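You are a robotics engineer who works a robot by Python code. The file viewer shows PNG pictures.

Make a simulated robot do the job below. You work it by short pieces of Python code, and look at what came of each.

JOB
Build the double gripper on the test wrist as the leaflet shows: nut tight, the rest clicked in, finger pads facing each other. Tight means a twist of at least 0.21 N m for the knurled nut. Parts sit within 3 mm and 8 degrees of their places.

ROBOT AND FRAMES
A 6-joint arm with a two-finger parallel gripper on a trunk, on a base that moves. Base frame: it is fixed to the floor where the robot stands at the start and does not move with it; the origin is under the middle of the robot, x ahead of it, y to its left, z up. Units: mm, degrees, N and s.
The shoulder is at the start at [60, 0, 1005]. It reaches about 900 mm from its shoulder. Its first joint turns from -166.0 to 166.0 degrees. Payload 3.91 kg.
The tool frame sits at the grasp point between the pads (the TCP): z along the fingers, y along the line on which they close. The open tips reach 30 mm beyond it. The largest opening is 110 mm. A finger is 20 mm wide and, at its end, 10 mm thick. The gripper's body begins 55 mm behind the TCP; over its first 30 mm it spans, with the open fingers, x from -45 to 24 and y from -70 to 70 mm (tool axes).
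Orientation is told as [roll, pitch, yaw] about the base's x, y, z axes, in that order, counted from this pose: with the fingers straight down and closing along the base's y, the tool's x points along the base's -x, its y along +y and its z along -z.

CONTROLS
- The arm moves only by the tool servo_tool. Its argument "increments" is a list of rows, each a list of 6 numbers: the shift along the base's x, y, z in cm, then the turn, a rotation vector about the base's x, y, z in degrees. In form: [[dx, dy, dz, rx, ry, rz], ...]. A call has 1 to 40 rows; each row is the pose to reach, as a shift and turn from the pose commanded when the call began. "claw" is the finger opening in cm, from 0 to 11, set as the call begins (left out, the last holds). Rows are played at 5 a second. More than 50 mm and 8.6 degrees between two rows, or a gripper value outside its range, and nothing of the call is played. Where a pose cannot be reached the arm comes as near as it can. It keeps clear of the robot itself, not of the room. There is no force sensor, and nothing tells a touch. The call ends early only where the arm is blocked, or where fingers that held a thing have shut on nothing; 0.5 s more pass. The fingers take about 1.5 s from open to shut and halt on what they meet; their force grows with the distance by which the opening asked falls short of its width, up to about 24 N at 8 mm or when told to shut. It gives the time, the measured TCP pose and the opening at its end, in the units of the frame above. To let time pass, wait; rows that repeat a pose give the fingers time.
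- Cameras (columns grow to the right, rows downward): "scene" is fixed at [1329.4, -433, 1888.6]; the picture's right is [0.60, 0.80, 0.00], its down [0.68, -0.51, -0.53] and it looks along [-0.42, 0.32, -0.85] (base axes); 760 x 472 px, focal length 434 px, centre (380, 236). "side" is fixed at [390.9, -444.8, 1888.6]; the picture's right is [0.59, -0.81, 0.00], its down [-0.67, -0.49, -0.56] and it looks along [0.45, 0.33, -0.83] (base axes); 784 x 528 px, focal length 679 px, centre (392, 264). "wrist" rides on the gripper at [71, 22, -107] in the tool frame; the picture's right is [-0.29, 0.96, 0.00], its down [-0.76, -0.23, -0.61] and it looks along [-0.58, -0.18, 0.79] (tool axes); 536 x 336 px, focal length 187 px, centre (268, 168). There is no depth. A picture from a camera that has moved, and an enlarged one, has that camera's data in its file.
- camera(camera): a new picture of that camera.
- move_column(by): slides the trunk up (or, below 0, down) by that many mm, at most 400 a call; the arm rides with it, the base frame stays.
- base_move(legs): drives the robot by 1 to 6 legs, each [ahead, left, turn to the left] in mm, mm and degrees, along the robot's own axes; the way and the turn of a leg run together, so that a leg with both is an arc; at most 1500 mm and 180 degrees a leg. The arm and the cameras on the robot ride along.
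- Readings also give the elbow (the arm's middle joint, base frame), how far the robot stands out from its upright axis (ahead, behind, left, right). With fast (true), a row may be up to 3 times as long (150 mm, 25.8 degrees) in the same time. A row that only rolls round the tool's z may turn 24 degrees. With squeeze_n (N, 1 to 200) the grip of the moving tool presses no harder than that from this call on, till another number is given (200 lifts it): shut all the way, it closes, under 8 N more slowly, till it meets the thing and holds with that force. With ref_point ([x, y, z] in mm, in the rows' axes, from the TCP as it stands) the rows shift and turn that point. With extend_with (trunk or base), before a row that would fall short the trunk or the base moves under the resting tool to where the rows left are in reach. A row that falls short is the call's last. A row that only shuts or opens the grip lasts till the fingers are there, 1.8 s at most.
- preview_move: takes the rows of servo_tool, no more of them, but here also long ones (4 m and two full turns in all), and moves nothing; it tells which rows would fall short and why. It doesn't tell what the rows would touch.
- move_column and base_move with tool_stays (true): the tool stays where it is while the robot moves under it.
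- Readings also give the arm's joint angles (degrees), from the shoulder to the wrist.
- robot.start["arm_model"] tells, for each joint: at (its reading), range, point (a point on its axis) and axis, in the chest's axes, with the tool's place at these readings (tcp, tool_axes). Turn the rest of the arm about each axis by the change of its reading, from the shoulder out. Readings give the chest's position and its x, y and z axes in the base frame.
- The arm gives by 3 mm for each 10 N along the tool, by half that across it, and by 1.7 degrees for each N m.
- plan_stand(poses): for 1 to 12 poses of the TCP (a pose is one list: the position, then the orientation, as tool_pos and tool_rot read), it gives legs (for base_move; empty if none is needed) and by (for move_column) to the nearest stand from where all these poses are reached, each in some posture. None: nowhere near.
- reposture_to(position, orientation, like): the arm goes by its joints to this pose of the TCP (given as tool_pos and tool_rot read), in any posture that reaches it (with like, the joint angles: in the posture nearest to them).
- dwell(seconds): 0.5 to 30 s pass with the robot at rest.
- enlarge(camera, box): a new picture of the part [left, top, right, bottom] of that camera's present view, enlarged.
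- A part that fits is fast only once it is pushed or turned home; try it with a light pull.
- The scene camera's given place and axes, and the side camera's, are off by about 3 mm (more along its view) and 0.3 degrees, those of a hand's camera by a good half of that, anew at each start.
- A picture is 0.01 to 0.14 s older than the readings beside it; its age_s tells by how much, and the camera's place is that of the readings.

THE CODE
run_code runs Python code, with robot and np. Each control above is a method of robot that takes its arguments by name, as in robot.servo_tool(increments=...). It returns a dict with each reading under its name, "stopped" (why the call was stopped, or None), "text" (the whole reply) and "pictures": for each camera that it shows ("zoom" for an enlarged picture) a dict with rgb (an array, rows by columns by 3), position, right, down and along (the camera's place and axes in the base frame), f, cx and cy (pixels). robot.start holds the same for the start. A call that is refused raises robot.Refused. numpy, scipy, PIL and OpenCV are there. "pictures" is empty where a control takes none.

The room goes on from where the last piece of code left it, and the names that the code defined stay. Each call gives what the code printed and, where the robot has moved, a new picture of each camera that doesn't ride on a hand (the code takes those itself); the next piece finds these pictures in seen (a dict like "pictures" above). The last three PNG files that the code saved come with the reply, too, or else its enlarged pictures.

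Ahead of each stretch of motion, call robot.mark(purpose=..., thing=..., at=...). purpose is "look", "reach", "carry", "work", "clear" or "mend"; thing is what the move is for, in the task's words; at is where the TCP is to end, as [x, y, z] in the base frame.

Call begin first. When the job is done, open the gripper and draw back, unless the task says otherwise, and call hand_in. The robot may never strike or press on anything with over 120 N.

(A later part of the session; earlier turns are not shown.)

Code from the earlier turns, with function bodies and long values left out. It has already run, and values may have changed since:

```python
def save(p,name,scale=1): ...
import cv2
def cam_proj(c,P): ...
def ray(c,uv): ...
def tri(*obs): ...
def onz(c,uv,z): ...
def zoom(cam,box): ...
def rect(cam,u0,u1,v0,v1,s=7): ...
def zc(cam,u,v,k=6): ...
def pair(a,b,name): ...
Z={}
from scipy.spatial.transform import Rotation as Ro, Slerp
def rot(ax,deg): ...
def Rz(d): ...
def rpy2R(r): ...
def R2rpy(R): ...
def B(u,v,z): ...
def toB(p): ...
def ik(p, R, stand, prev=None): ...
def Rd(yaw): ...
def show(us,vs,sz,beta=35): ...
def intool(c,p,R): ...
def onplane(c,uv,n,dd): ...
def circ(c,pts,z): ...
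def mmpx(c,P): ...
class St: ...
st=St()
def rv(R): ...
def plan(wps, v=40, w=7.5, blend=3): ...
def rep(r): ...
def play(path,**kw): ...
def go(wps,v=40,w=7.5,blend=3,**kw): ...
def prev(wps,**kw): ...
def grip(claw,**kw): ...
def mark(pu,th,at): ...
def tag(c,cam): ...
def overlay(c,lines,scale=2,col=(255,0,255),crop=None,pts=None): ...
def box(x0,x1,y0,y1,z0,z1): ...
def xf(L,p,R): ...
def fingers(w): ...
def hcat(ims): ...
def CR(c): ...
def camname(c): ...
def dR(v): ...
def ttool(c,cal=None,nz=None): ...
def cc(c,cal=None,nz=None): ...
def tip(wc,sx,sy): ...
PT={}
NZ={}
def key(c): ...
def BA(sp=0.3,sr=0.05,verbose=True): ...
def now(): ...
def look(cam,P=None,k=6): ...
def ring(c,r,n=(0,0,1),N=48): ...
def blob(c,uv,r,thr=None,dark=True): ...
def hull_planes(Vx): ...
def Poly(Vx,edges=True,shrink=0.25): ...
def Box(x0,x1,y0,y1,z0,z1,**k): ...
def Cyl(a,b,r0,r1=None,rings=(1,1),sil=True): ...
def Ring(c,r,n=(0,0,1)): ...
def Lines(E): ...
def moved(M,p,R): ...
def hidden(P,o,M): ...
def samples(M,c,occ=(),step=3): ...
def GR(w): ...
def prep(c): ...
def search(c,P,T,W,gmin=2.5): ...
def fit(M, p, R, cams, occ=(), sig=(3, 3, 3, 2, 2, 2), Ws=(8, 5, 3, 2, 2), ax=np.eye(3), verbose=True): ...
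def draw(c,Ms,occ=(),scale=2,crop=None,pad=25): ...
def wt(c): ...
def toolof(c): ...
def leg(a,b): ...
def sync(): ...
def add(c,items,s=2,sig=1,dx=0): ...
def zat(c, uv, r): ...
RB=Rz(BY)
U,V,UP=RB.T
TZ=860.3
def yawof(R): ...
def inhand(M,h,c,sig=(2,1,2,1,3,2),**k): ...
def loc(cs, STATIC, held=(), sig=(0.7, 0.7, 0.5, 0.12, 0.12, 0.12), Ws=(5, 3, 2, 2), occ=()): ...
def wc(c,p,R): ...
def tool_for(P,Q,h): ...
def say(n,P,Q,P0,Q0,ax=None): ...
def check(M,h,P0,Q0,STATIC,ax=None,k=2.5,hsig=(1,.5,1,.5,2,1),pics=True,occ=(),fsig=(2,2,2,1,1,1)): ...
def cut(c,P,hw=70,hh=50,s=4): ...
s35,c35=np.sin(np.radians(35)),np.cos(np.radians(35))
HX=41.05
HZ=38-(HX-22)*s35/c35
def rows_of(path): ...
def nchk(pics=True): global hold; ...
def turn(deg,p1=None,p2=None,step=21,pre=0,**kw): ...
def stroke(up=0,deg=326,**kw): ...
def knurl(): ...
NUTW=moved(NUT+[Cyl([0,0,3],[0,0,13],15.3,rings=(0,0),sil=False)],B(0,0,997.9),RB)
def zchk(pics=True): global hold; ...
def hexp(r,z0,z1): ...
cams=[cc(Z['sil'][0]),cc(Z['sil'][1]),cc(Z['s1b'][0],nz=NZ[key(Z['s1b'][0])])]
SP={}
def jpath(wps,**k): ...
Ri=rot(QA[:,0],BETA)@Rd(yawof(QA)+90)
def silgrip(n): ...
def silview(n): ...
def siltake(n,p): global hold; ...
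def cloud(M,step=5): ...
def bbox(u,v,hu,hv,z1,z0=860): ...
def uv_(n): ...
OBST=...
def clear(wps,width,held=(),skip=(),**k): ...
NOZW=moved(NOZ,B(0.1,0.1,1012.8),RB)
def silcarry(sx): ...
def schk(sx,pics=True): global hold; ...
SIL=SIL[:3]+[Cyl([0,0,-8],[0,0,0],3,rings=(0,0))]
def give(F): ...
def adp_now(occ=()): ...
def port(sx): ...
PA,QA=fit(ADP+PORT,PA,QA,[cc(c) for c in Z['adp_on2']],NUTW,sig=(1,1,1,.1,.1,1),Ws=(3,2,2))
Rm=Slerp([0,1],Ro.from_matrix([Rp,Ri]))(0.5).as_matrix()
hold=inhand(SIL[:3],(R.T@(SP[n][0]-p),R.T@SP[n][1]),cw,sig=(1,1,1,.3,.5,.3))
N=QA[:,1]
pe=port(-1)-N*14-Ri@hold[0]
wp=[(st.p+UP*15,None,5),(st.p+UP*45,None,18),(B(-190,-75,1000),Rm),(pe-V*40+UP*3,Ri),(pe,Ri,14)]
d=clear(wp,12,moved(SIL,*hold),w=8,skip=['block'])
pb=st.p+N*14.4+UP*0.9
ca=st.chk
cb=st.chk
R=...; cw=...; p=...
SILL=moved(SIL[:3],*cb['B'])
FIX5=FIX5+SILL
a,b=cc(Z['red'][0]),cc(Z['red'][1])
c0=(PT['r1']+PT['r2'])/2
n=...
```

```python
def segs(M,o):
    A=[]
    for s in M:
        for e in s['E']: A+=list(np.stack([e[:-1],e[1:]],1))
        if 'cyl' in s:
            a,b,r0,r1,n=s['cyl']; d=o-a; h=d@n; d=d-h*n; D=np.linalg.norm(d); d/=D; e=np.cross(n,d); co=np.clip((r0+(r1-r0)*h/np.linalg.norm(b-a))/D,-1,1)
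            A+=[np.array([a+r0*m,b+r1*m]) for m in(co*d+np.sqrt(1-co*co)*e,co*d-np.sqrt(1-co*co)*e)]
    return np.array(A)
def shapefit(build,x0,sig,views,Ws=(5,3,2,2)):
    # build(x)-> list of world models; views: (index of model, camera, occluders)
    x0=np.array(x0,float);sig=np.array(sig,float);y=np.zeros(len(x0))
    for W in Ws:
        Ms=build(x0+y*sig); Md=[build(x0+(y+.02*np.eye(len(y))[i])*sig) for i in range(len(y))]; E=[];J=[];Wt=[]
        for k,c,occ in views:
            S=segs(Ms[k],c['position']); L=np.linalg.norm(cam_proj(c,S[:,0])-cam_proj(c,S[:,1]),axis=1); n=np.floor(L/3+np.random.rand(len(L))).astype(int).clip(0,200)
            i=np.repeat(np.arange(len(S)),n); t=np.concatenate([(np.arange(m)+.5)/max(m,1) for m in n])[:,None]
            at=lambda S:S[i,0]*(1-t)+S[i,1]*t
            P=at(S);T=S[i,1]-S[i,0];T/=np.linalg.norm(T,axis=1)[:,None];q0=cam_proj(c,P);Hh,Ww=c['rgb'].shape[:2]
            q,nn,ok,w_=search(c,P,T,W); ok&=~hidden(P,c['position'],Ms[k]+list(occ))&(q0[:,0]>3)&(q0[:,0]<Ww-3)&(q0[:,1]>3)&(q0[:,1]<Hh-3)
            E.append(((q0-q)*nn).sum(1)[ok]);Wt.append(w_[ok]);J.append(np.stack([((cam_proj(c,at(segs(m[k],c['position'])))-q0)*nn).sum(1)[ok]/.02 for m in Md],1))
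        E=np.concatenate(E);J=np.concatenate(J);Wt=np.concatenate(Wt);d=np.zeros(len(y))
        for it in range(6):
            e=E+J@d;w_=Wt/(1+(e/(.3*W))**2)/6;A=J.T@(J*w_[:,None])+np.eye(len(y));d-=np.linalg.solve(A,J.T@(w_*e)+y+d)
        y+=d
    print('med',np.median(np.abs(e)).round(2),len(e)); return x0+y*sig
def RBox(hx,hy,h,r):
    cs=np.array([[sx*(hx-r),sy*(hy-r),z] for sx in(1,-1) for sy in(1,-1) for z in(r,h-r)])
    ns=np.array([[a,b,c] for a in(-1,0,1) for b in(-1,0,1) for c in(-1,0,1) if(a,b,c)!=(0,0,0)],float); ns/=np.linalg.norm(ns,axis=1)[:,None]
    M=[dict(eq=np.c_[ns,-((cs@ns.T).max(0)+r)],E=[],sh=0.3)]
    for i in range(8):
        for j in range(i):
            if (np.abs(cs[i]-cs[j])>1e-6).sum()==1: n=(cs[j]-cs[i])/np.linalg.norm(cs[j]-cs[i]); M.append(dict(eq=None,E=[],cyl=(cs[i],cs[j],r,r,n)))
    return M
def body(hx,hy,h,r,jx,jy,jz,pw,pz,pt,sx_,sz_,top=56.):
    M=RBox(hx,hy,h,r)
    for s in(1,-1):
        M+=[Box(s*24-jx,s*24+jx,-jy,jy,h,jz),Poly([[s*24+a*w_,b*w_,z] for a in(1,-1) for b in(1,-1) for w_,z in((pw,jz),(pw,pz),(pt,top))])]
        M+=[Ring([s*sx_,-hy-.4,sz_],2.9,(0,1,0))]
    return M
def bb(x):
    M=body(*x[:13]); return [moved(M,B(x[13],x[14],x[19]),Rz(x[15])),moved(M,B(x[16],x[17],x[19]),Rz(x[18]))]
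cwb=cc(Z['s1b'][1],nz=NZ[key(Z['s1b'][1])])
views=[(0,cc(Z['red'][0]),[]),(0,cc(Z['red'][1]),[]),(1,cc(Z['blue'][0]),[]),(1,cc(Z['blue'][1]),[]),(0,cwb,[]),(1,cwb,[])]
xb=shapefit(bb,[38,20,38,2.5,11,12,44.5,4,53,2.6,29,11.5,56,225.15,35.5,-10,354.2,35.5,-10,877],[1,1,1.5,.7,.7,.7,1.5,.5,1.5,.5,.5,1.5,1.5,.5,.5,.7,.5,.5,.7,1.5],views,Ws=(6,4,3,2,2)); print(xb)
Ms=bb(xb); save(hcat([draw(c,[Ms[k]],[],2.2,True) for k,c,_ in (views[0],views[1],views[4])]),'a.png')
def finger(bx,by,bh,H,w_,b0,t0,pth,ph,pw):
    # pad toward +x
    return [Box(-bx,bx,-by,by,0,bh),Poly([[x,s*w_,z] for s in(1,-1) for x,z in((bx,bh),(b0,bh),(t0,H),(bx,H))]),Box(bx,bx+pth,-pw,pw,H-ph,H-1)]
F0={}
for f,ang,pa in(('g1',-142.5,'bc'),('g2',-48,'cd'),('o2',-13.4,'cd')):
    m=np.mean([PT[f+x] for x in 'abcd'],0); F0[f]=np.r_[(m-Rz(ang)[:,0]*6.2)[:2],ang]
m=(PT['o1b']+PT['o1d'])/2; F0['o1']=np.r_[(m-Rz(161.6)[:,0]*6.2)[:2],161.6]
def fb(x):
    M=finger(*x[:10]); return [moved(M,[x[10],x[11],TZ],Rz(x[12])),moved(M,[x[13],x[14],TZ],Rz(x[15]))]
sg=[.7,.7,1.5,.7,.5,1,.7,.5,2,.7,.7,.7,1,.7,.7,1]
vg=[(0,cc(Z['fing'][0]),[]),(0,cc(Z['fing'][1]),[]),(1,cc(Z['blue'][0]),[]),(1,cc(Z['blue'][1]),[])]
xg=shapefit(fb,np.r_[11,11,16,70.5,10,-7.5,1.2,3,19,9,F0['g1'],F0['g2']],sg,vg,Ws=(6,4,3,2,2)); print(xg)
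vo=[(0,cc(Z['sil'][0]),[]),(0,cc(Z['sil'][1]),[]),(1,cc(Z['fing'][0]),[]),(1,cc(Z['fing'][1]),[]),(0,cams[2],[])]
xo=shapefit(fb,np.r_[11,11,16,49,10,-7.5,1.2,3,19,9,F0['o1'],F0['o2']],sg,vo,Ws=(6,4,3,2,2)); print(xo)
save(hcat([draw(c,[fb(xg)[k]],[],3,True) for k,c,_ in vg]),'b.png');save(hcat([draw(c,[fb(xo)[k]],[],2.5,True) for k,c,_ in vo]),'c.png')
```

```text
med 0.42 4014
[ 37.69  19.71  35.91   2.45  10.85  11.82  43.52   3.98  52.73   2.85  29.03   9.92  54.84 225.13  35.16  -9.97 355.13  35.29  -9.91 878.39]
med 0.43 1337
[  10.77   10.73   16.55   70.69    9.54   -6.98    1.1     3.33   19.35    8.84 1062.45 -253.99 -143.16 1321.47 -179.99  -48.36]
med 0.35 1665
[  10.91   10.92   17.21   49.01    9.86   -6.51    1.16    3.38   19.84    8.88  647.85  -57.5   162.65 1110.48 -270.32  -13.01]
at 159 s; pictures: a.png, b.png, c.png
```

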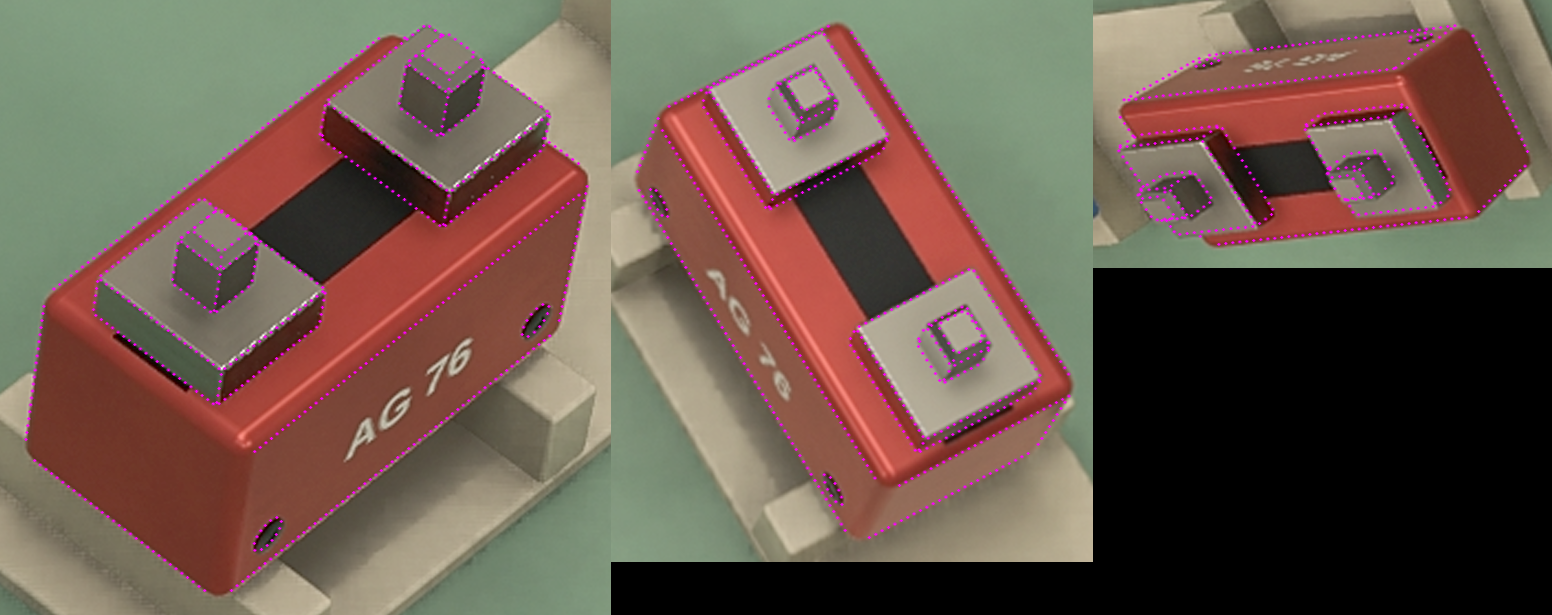

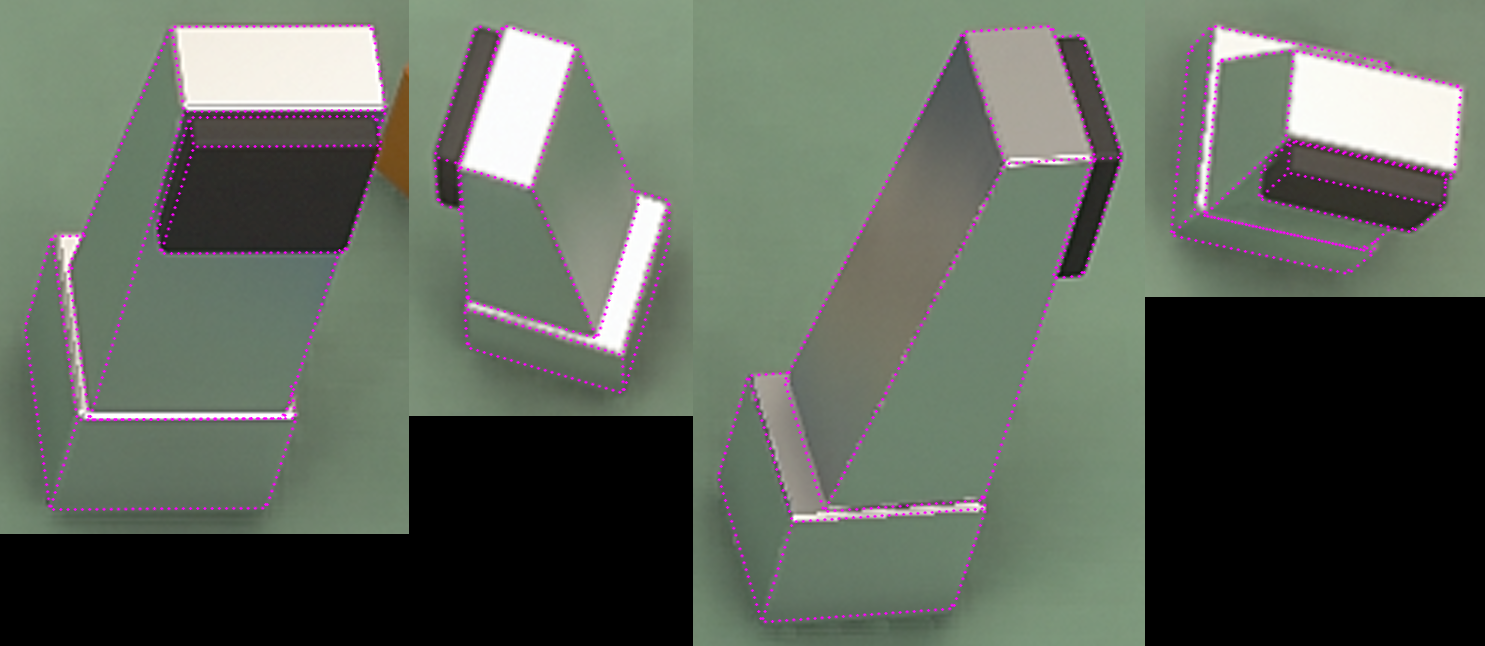

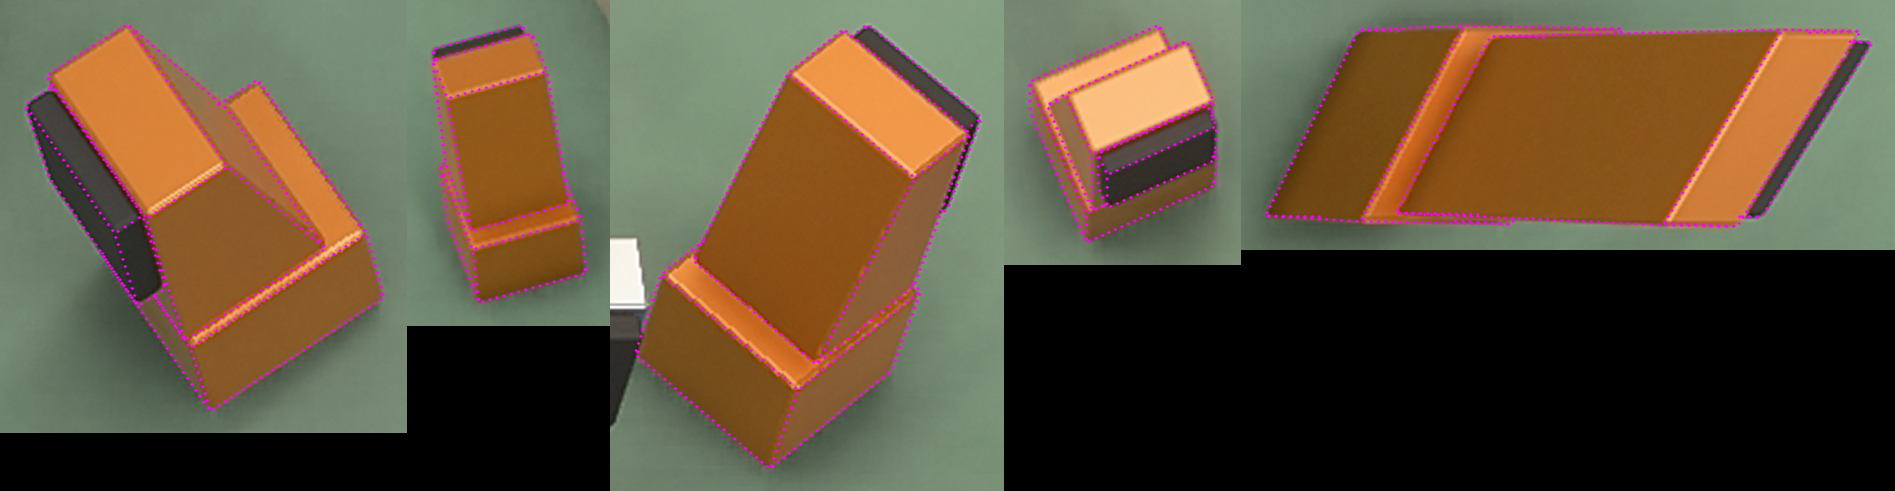

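```python
BODY=body(*xb[:13]); BP={'red':(B(xb[13],xb[14],xb[19]),Rz(xb[15])),'blue':(B(xb[16],xb[17],xb[19]),Rz(xb[18]))}
BT={'red':(PA+QA@[-HX,0,HZ],QA@np.c_[[0,1,0],[-c35,0,-s35],[-s35,0,c35]]),'blue':(PA+QA@[HX,0,HZ],QA@np.c_[[0,-1,0],[c35,0,-s35],[s35,0,c35]])}
FG=finger(*xg[:10]); FO=finger(*xo[:10])
FP={'g1':(np.r_[xg[10:12],TZ],Rz(xg[12])),'g2':(np.r_[xg[13:15],TZ],Rz(xg[15])),'o1':(np.r_[xo[10:12],TZ],Rz(xo[12])),'o2':(np.r_[xo[13:15],TZ],Rz(xo[15]))}
P,Q=BP['red']; Rg=Rd(yawof(Q))
wp=[(st.p-N*35+UP*25,None,18),(B(130,-70,1050),Rd(35)),(P+UP*130,Rg),(P+UP*98,Rg,20)]
jpath(wp,w=8); d=clear(wp,25,w=8); prev(wp,w=8); assert d>4
path=plan(wp,w=8)
# the fingers may open only once they are clear of the other silencer
play(path[:4]); mark('reach','red gripper body',P+UP*40); play(path[4:],claw=6.0)
def partview(M,P,Q,k=2.2,h=25):
    w,p,R=now(); cw=look('wrist',P+UP*h,k); Mw=moved(M,P,Q)
    p,R=loc([cw],Mw,sig=(1.2,1.2,.7,.12,.12,.4),Ws=(8,5,3,2,2)); print('tool by part',p-st.p,rv(R@st.R.T))
    save(hcat([draw(wc(cw,p,R),[Mw],moved(GR(cw['w']),p,R),1.6),cv2.resize(w['rgb'],None,fx=1.6,fy=1.6)]),'a.png'); return p-st.p,rv(R@st.R.T)
e,er=partview(BODY,P,Q)
```

```text
rows 20 min [ 12. -11.  69.  -0.  24. -25.] max [ 35.  38. 128.  16.  76.  56.] step [3. 4. 6. 3. 6. 7.]
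clear {'adapter': 11, 'nozzle': 30, 'post': 17, 'g1': 62, 'red': 12, 'silR': 10, 'silL': 5}
20 every row is in reach
t 160.0 pos [925.6, -161.1, 1013.2] rot [1.2, -33.3, 77.2] w 24.8 | err [-0.13  0.24  0.35] [0.32 0.18 0.27] | j [15.7, -11.1, 0.0, 126.5, 14.4, 33.0, -22.4] chest z 1003.8 
t 164.3 pos [1180.9, -79.6, 977.3] rot [0.2, 0.2, -9.8] w 59.7 | err [0.98 0.47 0.91] [0.23 0.16 0.17] | j [35.0, 37.4, 0.0, 70.0, 0.4, 72.4, 55.4] chest z 1005.4 
tool by cam [1180.97  -80.09  976.8 ] [ 0.17  0.27 -9.82] err [ 1.06 -0.02  0.41] [0.22 0.23 0.16]
  fit n 568 med px 0.25 d [-0.97  0.54 -0.32  0.01  0.01 -0.1 ] sd [0.17 0.15 0.35 0.11 0.11 0.16]
tool by part [ 0.   -0.38  0.09] [0.23 0.22 0.06]
at 164 s; pictures: scene, side, a.png
```

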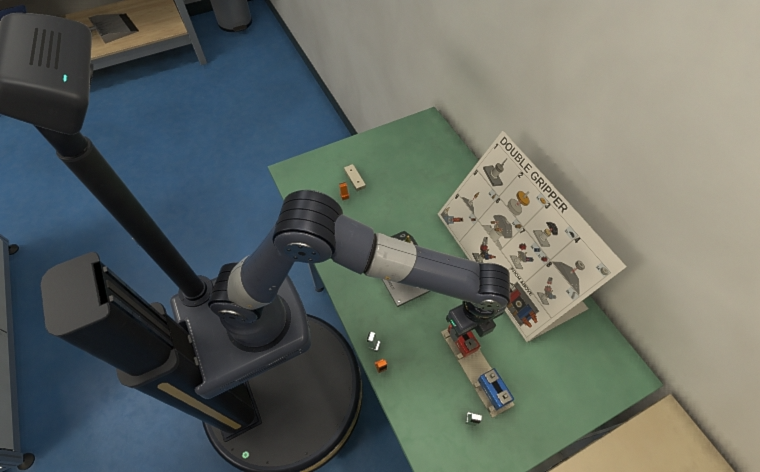

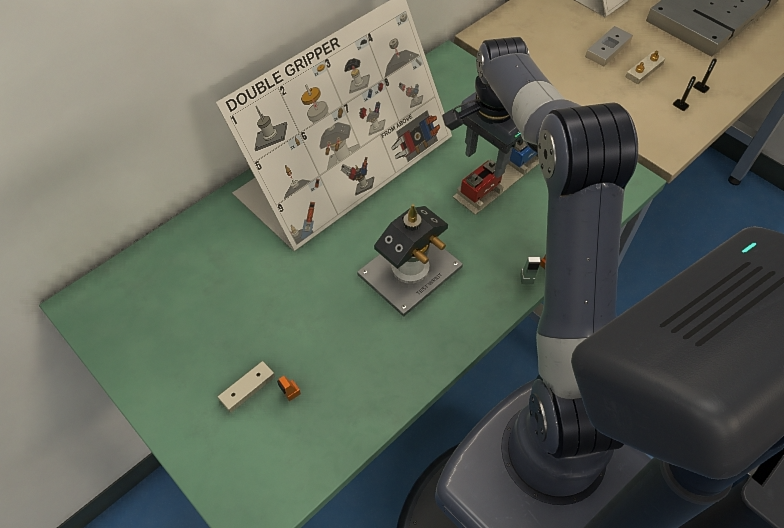

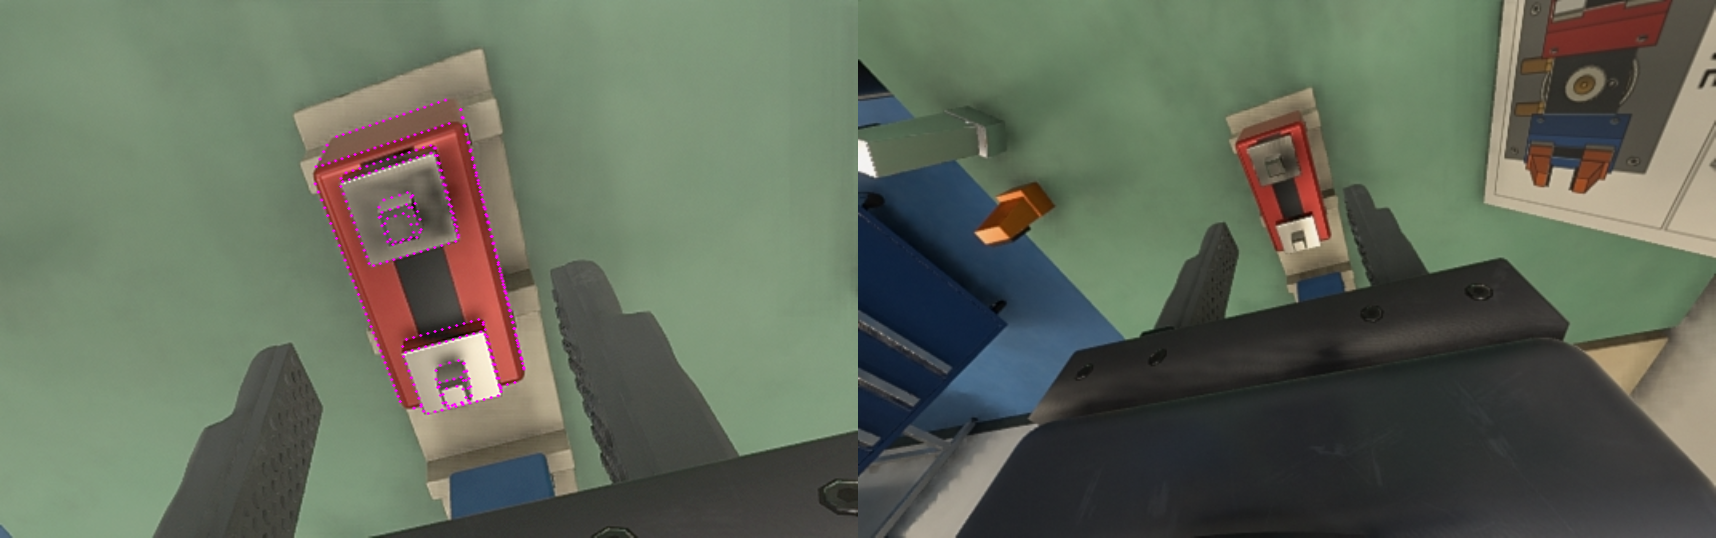

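```python
def take(M,P,Q,h,e,er,wmin,wmax,k=2.0,off=(0,0,0)):
    global hold
    go([(P+Q@np.array(off,float)+UP*(h-0.5)-e*[1,1,0],dR(-er*0.7)@st.R,18)],blend=2); grip(0)
    w,p,R=now(); cw=look('wrist',P+UP*25,k)
    hold=inhand(M,(R.T@(P-p),R.T@Q),cw,sig=(1,1.2,.7,.4,.4,1)); print(hold[0],hold[1].round(3).tolist())
    assert wmin<cw['w']<wmax
    save(draw(wt(cw),[moved(M,*hold)],GR(cw['w']),1.6),'a.png')
def snap(R): return np.round(R)
take(BODY,P,Q,40,e,er,36,42)
del OBST['red']
Pt,Qt=BT['red']; n_=Qt[:,2]
pe,Re=tool_for(Pt+n_*17,Qt,(hold[0],snap(hold[1])))
Rm=Slerp([0,1],Ro.from_matrix([st.R,Re]))
wp=[(st.p+UP*40,None,16),(B(170,0,1075),Rm(.25).as_matrix()),(B(20,-55,1135),Rm(.65).as_matrix()),(pe+n_*45+UP*10,Re),(pe,Re,14)]
PINS=[Box(-16,16,-4,4,-13,0,edges=False)]
jpath(wp,w=8); d=clear(wp,40,moved(BODY+PINS,*hold),w=8); prev(wp,w=8); assert d>3
mark('carry','red gripper body',pe-n_*17); go(wp,w=8)
def bchk(pics=True,M=None,k=1.8):
    global hold
    hold=check(M or BODY,hold,Pt,Qt,FIX5,k=k,hsig=(.6,.3,.8,.3,1.5,.3),fsig=(1.5,1.5,1.5,.5,.5,.5),pics=pics)
bchk()
```

```text
t 165.8 pos [1179.0, -80.2, 917.9] rot [0.0, -0.2, -9.7] w 59.7 | err [-0.92 -0.51  0.01] [ 0.12 -0.04  0.31] | j [34.7, 41.6, 0.0, 74.2, -0.2, 64.1, 55.8] chest z 1005.4 
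t 167.0 pos [1178.9, -80.1, 917.9] rot [-0.1, -0.2, -9.8] w 39.9 | err [-1.02 -0.41  0.01] [ 0.03 -0.02  0.21] | j [34.7, 41.6, 0.0, 74.2, -0.2, 64.1, 55.9] chest z 1005.4 
tool by cam [1179.28  -79.92  917.62] [-0.12 -0.16 -9.8 ] err [-0.64 -0.22 -0.27] [0.02 0.02 0.22]
  fit n 482 med px 0.36 d [ 0.28  0.25 -0.35 -0.01  0.05 -0.14] sd [0.17 0.19 0.3  0.24 0.18 0.22]
[-0.27  0.28 38.88] [[-1.0, -0.001, -0.004], [-0.001, 1.0, -0.002], [0.004, -0.002, -1.0]]
rows 22 min [-20.  10.  72. -33.  65.  26.] max [35. 42. 90. -0. 93. 56.] step [6. 4. 3. 3. 4. 4.]
clear {'adapter': 3, 'nozzle': 14, 'post': 33, 'blue': 46, 'silR': 43, 'silL': 20}
22 every row is in reach
t 172.3 pos [880.0, -63.6, 1031.3] rot [-35.0, 0.1, 80.1] w 39.9 | err [-0.03 -0.44  0.94] [-0.06  0.08 -0.02] | j [-17.8, 21.7, 0.0, 90.5, -33.3, 81.8, 27.4] chest z 1004.2 
  fit n 429 med px 0.32 d [ 0.23  0.08 -0.38 -0.01 -0.   -0.01] sd [0.21 0.16 0.36 0.21 0.24 0.2 ]
in hand [-0.04  0.36 38.5 ] [  -0.4   -0.2 -100. ]
readings off [-0.07 -0.57 18.05] rot [0.14 0.31 0.  ]
commanded off [-0.23  0.08 17.38] rot [ 0.13  0.21 -0.03]
  fit n 458 med px 0.38 d [-0.66 -1.09 -0.6   0.02 -0.05 -0.05] sd [0.22 0.21 0.33 0.1  0.09 0.1 ]
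hand cam off [-0.77  0.53 17.46] rot [ 0.16  0.35 -0.05]
  fit n 569 med px 0.37 d [ 0.42  0.39 -0.28 -0.19 -0.25  0.  ] sd [0.2  0.14 0.2  0.25 0.32 0.2 ]
fixed cams off [-0.31  0.41 17.03] rot [-0.12  0.47  0.04]
at 172 s; pictures: scene, side, a.png, chk.png
```

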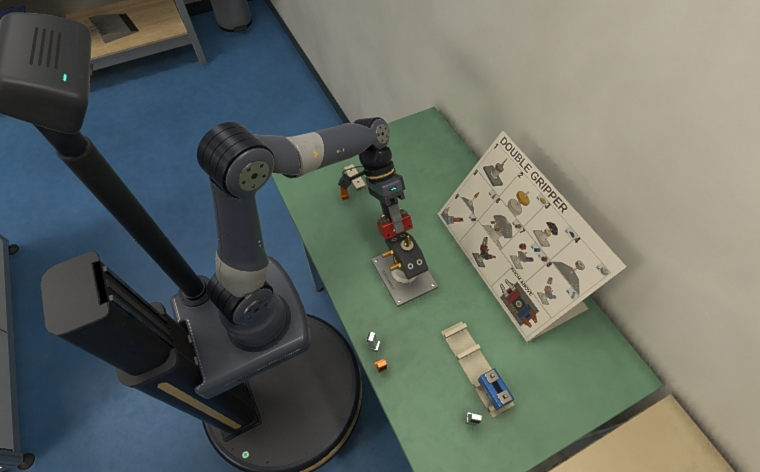

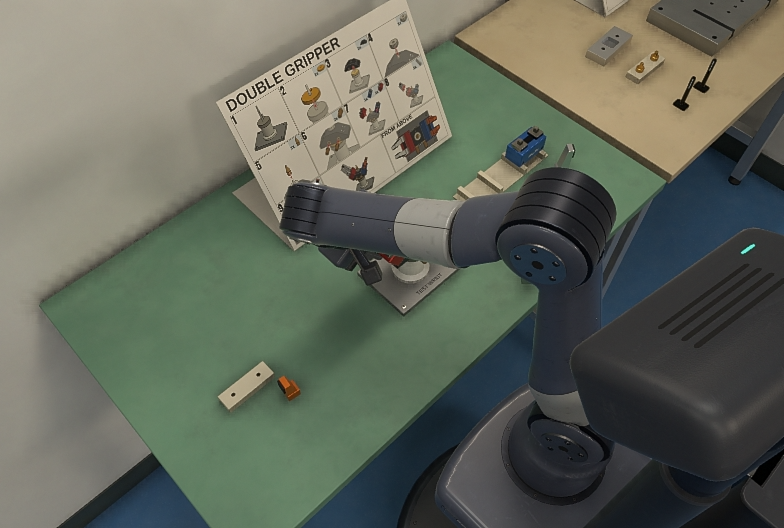

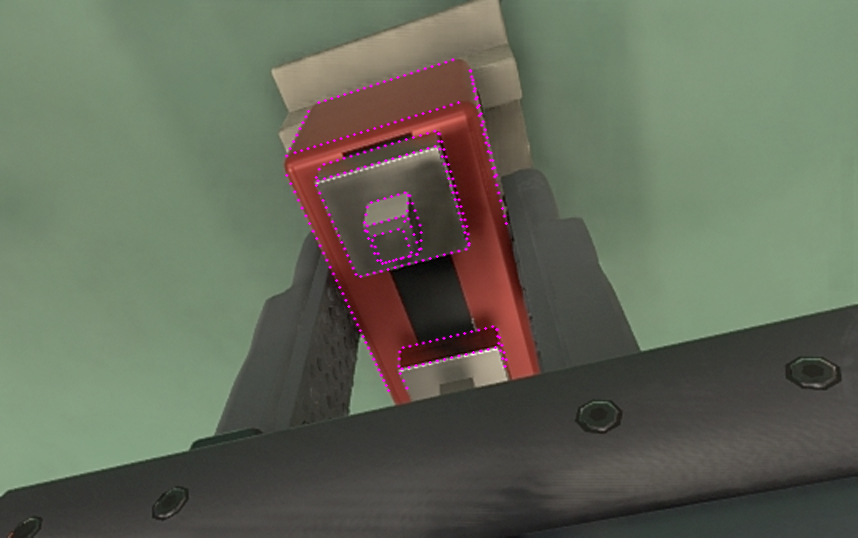

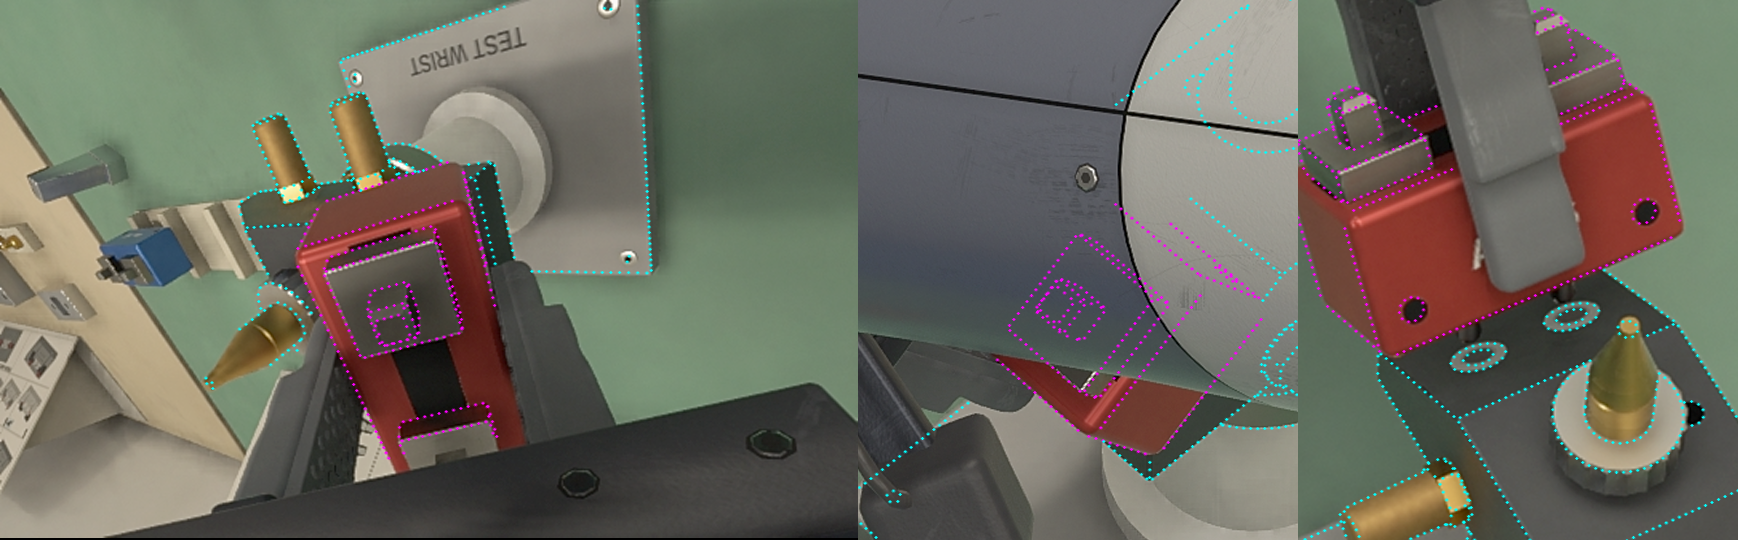

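```python
def armocc():
    e=np.array(st.last['elbow'],float); wv=st.p-205*st.R[:,2]; d=(wv-e)/np.linalg.norm(wv-e)
    return [Cyl(e-60*d+UP*20,wv+50*d,62,50,rings=(0,0),sil=False)]
def bchk(pics=True,M=None,k=1.8,hs=(.6,.3,.8,.3,1.5,.3)):
    global hold
    hold=check(M or BODY,hold,Pt,Qt,FIX5,k=k,hsig=hs,fsig=(1.5,1.5,1.5,.5,.5,.5),pics=pics,occ=armocc())
pb=st.p-Qt@[-0.5,0.45,17.2]
mark('work','red gripper body',pb)
go([(pb+n_*14.5,None,2.7),(pb,None,3.5),(pb-n_*7,None,3)],blend=1)
bchk(); ca=st.chk
```

```text
t 174.3 pos [890.1, -64.0, 1016.7] rot [-35.0, -0.1, 80.2] w 39.9 | err [-4.07  1.13  5.89] [0.13 0.05 0.08] | j [-16.3, 22.4, 0.0, 92.3, -34.0, 78.9, 27.6] chest z 1003.4 
  fit n 429 med px 0.30 d [-0.01  0.06 -0.25  0.02 -0.17  0.  ] sd [0.22 0.16 0.35 0.2  0.25 0.2 ]
in hand [-0.04  0.42 38.25] [  -0.1   -0.2 -100. ]
readings off [ 0.77 -0.15  0.98] rot [ 0.13 -0.05 -0.04]
commanded off [ 0.27 -0.31 -6.57] rot [ 0.11  0.04 -0.03]
  fit n 459 med px 0.31 d [-1.05 -0.15 -0.22 -0.01 -0.07 -0.  ] sd [0.19 0.18 0.29 0.09 0.09 0.09]
hand cam off [-0.33 -0.01  0.76] rot [ 0.12  0.02 -0.05]
  fit n 447 med px 0.25 d [ 0.01  0.35 -0.15 -0.17 -0.22 -0.06] sd [0.19 0.14 0.22 0.25 0.33 0.21]
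fixed cams off [0.02 0.11 0.67] rot [-0.13  0.16 -0.02]
at 174 s; pictures: scene, side, chk.png
```

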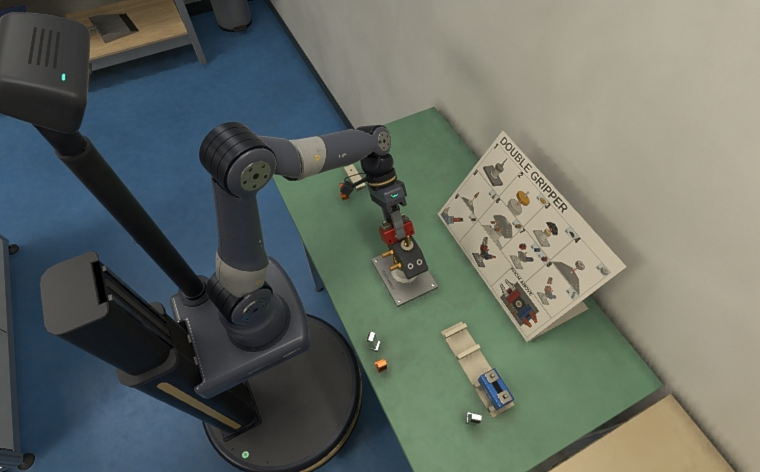

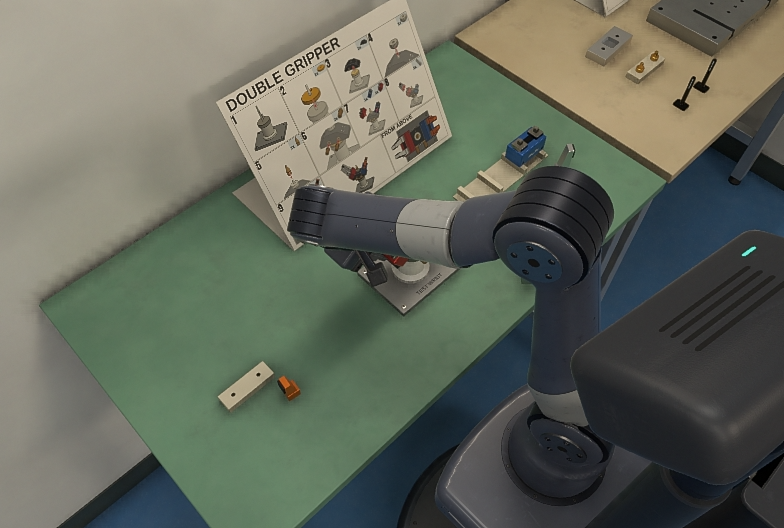

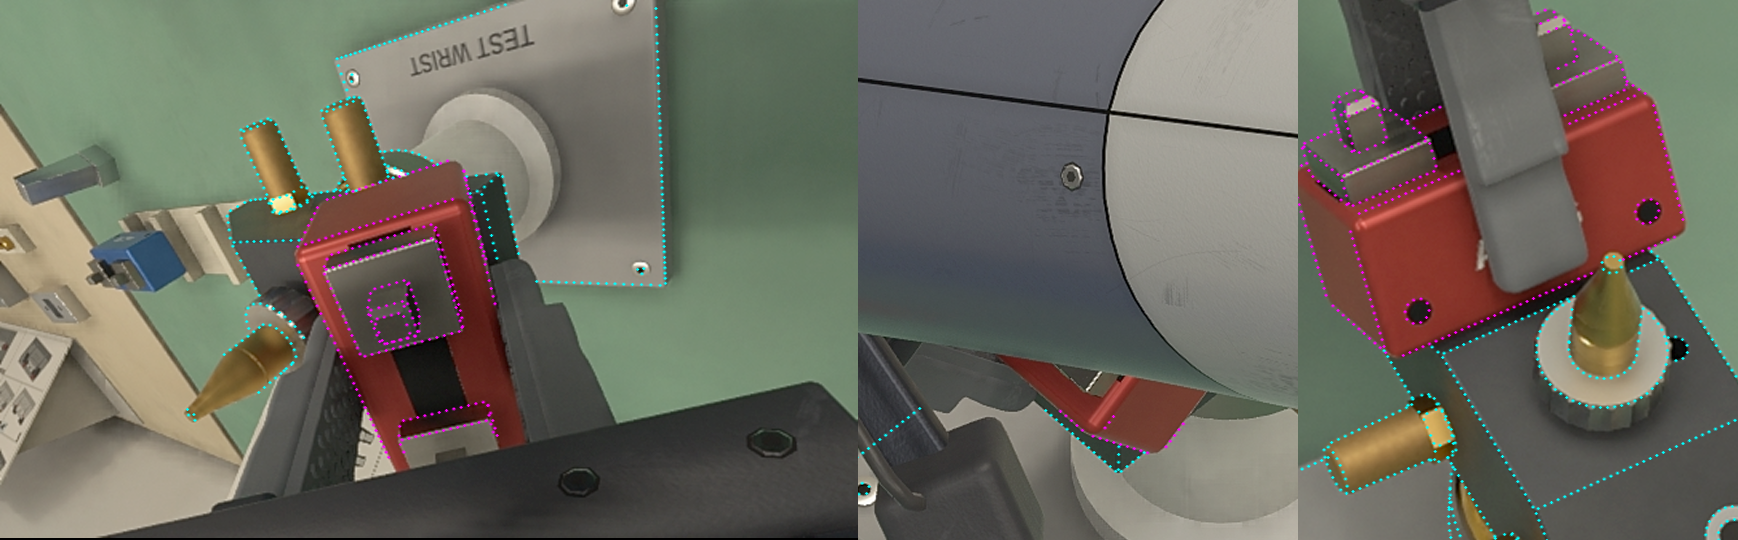

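```python
def pulltest(name,M,claw,up,**k):
    global cb
    go([(pb+n_*up,None,4)],blend=1)
    bchk(False,M,**k); cb=st.chk
    d=Qt.T@(cb['A'][0]-ca['A'][0]); d2=Qt.T@(cb['B'][0]-ca['B'][0]); print('PULL moved',d,d2)
    if abs(d[2])<0.5 and abs(d2[2])<0.5:
        mark('clear',name,st.p+n_*70); grip(claw)
        cw=look('wrist',Pt,1.8); p,R=loc([cw],FIX5,occ=moved(M,*cb['A'])); print('hand sprang by',Qt.T@(p-cb['p']))
    save(hcat([cut(cc(look(n,Pt+n_*20)),Pt+n_*20,130,100,2.5) for n in('side','scene')]),'b.png')
pulltest('red gripper body',BODY,5.2,2.8)
```

```text
t 175.3 pos [890.1, -64.0, 1016.7] rot [-35.0, 0.0, 80.2] w 39.9 | err [ 1.47  0.16 -2.13] [0.03 0.07 0.08] | j [-16.5, 22.2, 0.0, 92.3, -34.0, 79.1, 27.7] chest z 1004.1 
  fit n 424 med px 0.29 d [ 0.05  0.03 -0.09  0.02 -0.   -0.  ] sd [0.22 0.16 0.36 0.2  0.25 0.2 ]
in hand [ 0.01  0.45 38.15] [  -0.1   -0.2 -100. ]
readings off [ 0.7  -0.09  1.06] rot [ 0.13  0.   -0.01]
commanded off [ 0.22 -0.28  3.33] rot [ 0.09  0.04 -0.02]
  fit n 455 med px 0.36 d [-1.   -0.14 -0.2   0.   -0.04 -0.01] sd [0.19 0.18 0.29 0.09 0.09 0.1 ]
hand cam off [-0.33  0.06  0.86] rot [ 0.13  0.04 -0.02]
  fit n 451 med px 0.26 d [ 0.14  0.33 -0.17 -0.16 -0.27 -0.05] sd [0.19 0.14 0.22 0.25 0.33 0.21]
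fixed cams off [0.02 0.09 0.67] rot [-0.17  0.16 -0.  ]
PULL moved [-0.    0.07  0.1 ] [ 0.   -0.02  0.  ]
t 176.0 pos [888.1, -63.7, 1019.7] rot [-35.1, 0.0, 80.3] w 51.7 | err [-0.53  0.46  0.87] [ 0.02 -0.03  0.18] | j [-16.6, 22.2, 0.0, 92.1, -33.9, 79.4, 27.6] chest z 1004.5 
  fit n 420 med px 0.41 d [-0.56 -0.19 -0.57  0.   -0.03 -0.06] sd [0.2  0.18 0.3  0.09 0.09 0.1 ]
hand sprang by [ 0.21 -0.47  2.59]
at 176 s; pictures: scene, side, b.png
```

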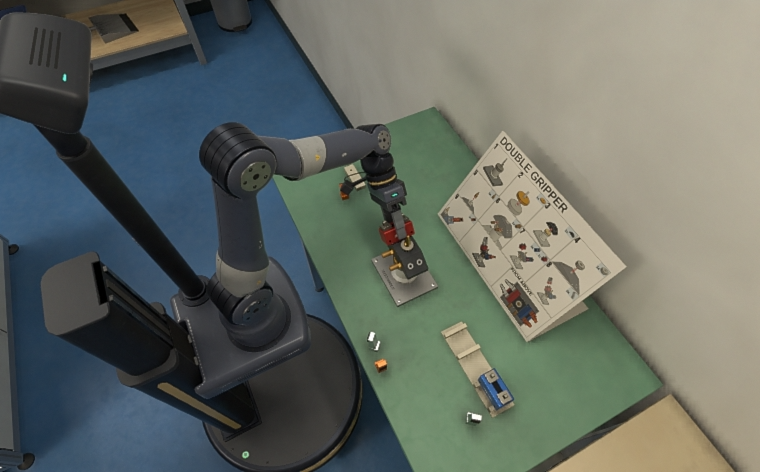

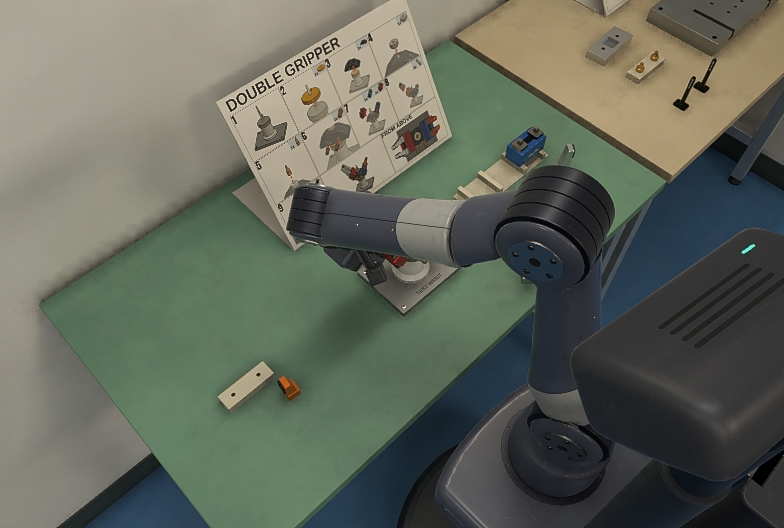

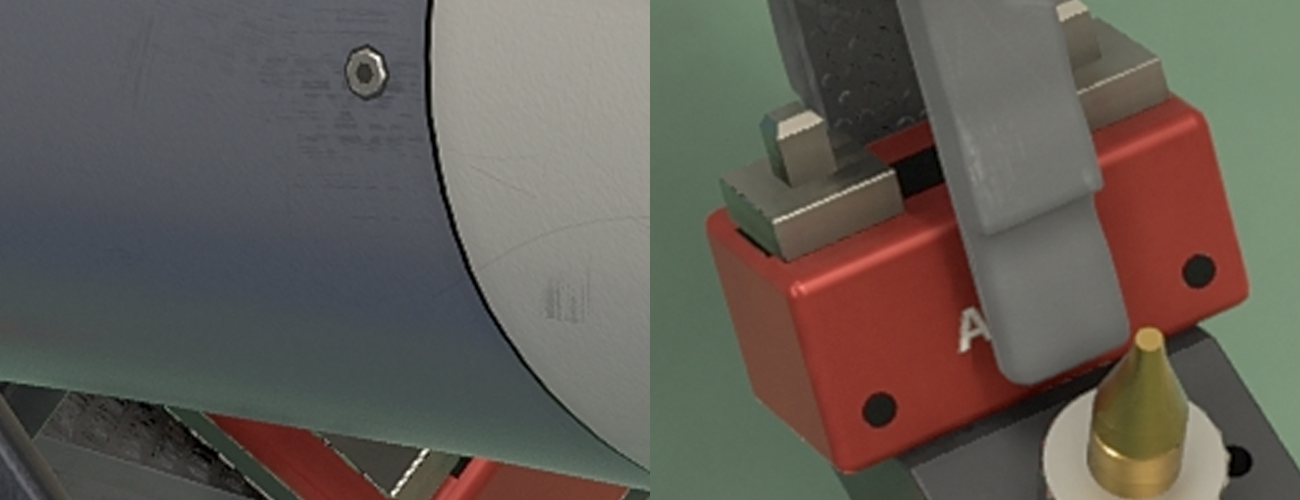

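```python
BS={'red':(Pt+Qt@[0,0.1,0.65],Qt)}
REDW=moved(BODY,*BS['red']); FIX5=FIX5+REDW
def bcloud(P,Q): return np.r_[cloud(moved([Box(-38,38,-20,20,0,36)]+BODY[13:],P,Q))]
OBST['redP']=bcloud(*BS['red'])
P,Q=BP['blue']; Rg=Rd(yawof(Q)+180)
Rm=Slerp([0,1],Ro.from_matrix([st.R,Rg]))
wp=[(st.p+n_*65,None,22),(B(-20,0,1135),Rm(.25).as_matrix()),(B(200,15,1100),Rm(.7).as_matrix()),(P+UP*135,Rg),(P+UP*98,Rg,20)]
jpath(wp,w=8); d=clear(wp,58,w=8); prev(wp,w=8); assert d>3
mark('reach','blue gripper body',P+UP*40); go(wp,w=8,claw=5.6)
e,er=partview(BODY,P,Q)
cs=[cc(look(n,Pt+n_*20)) for n in('side','scene')]
a=fit(BODY,*BS['red'],cs,NUTW+NOZW+armocc()+moved(GR(56),st.p,st.R),sig=(1,1,1,.5,.5,.5),Ws=(4,3,2,2)); say('red',*a,Pt,Qt)
save(hcat([draw(c,[moved(BODY,*a)],NUTW+NOZW,2,True,80) for c in cs]),'b.png')
```

```text
rows 21 min [ -20.   10.   45.  -34.   74. -135.] max [45. 51. 91.  0. 88. 28.] step [ 8.  6.  6.  5.  4. 15.]
clear {'adapter': 15, 'nozzle': 8, 'post': 44, 'g2': 18, 'blue': 12, 'silR': 55, 'silL': 32, 'redP': 8}
21 every row is in reach
t 181.1 pos [1309.3, -103.8, 977.0] rot [0.1, 0.0, 170.1] w 55.7 | err [ 1.34 -1.28  0.61] [-0.1   0.02  0.01] | j [45.3, 50.8, 0.0, 46.9, 0.0, 82.3, -134.8] chest z 1004.0 
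tool by cam [1308.95 -103.68  976.83] [  0.05   0.02 170.13] err [ 0.98 -1.16  0.44] [-0.05 -0.01  0.04]
  fit n 585 med px 0.28 d [ 0.92 -0.27 -0.27  0.03  0.03 -0.06] sd [0.18 0.15 0.37 0.11 0.11 0.15]
tool by part [ 0.03 -1.27  0.16] [-0.07  0.02 -0.02]
  fit n 1409 med px 0.28 d [ 0.32 -0.12  0.34 -0.06 -0.16 -0.07] sd [0.08 0.09 0.1  0.12 0.11 0.08]
red off [-0.06 -0.37  0.73] rot [-0.17  0.07 -0.04]
at 181 s; pictures: scene, side, a.png, b.png
```

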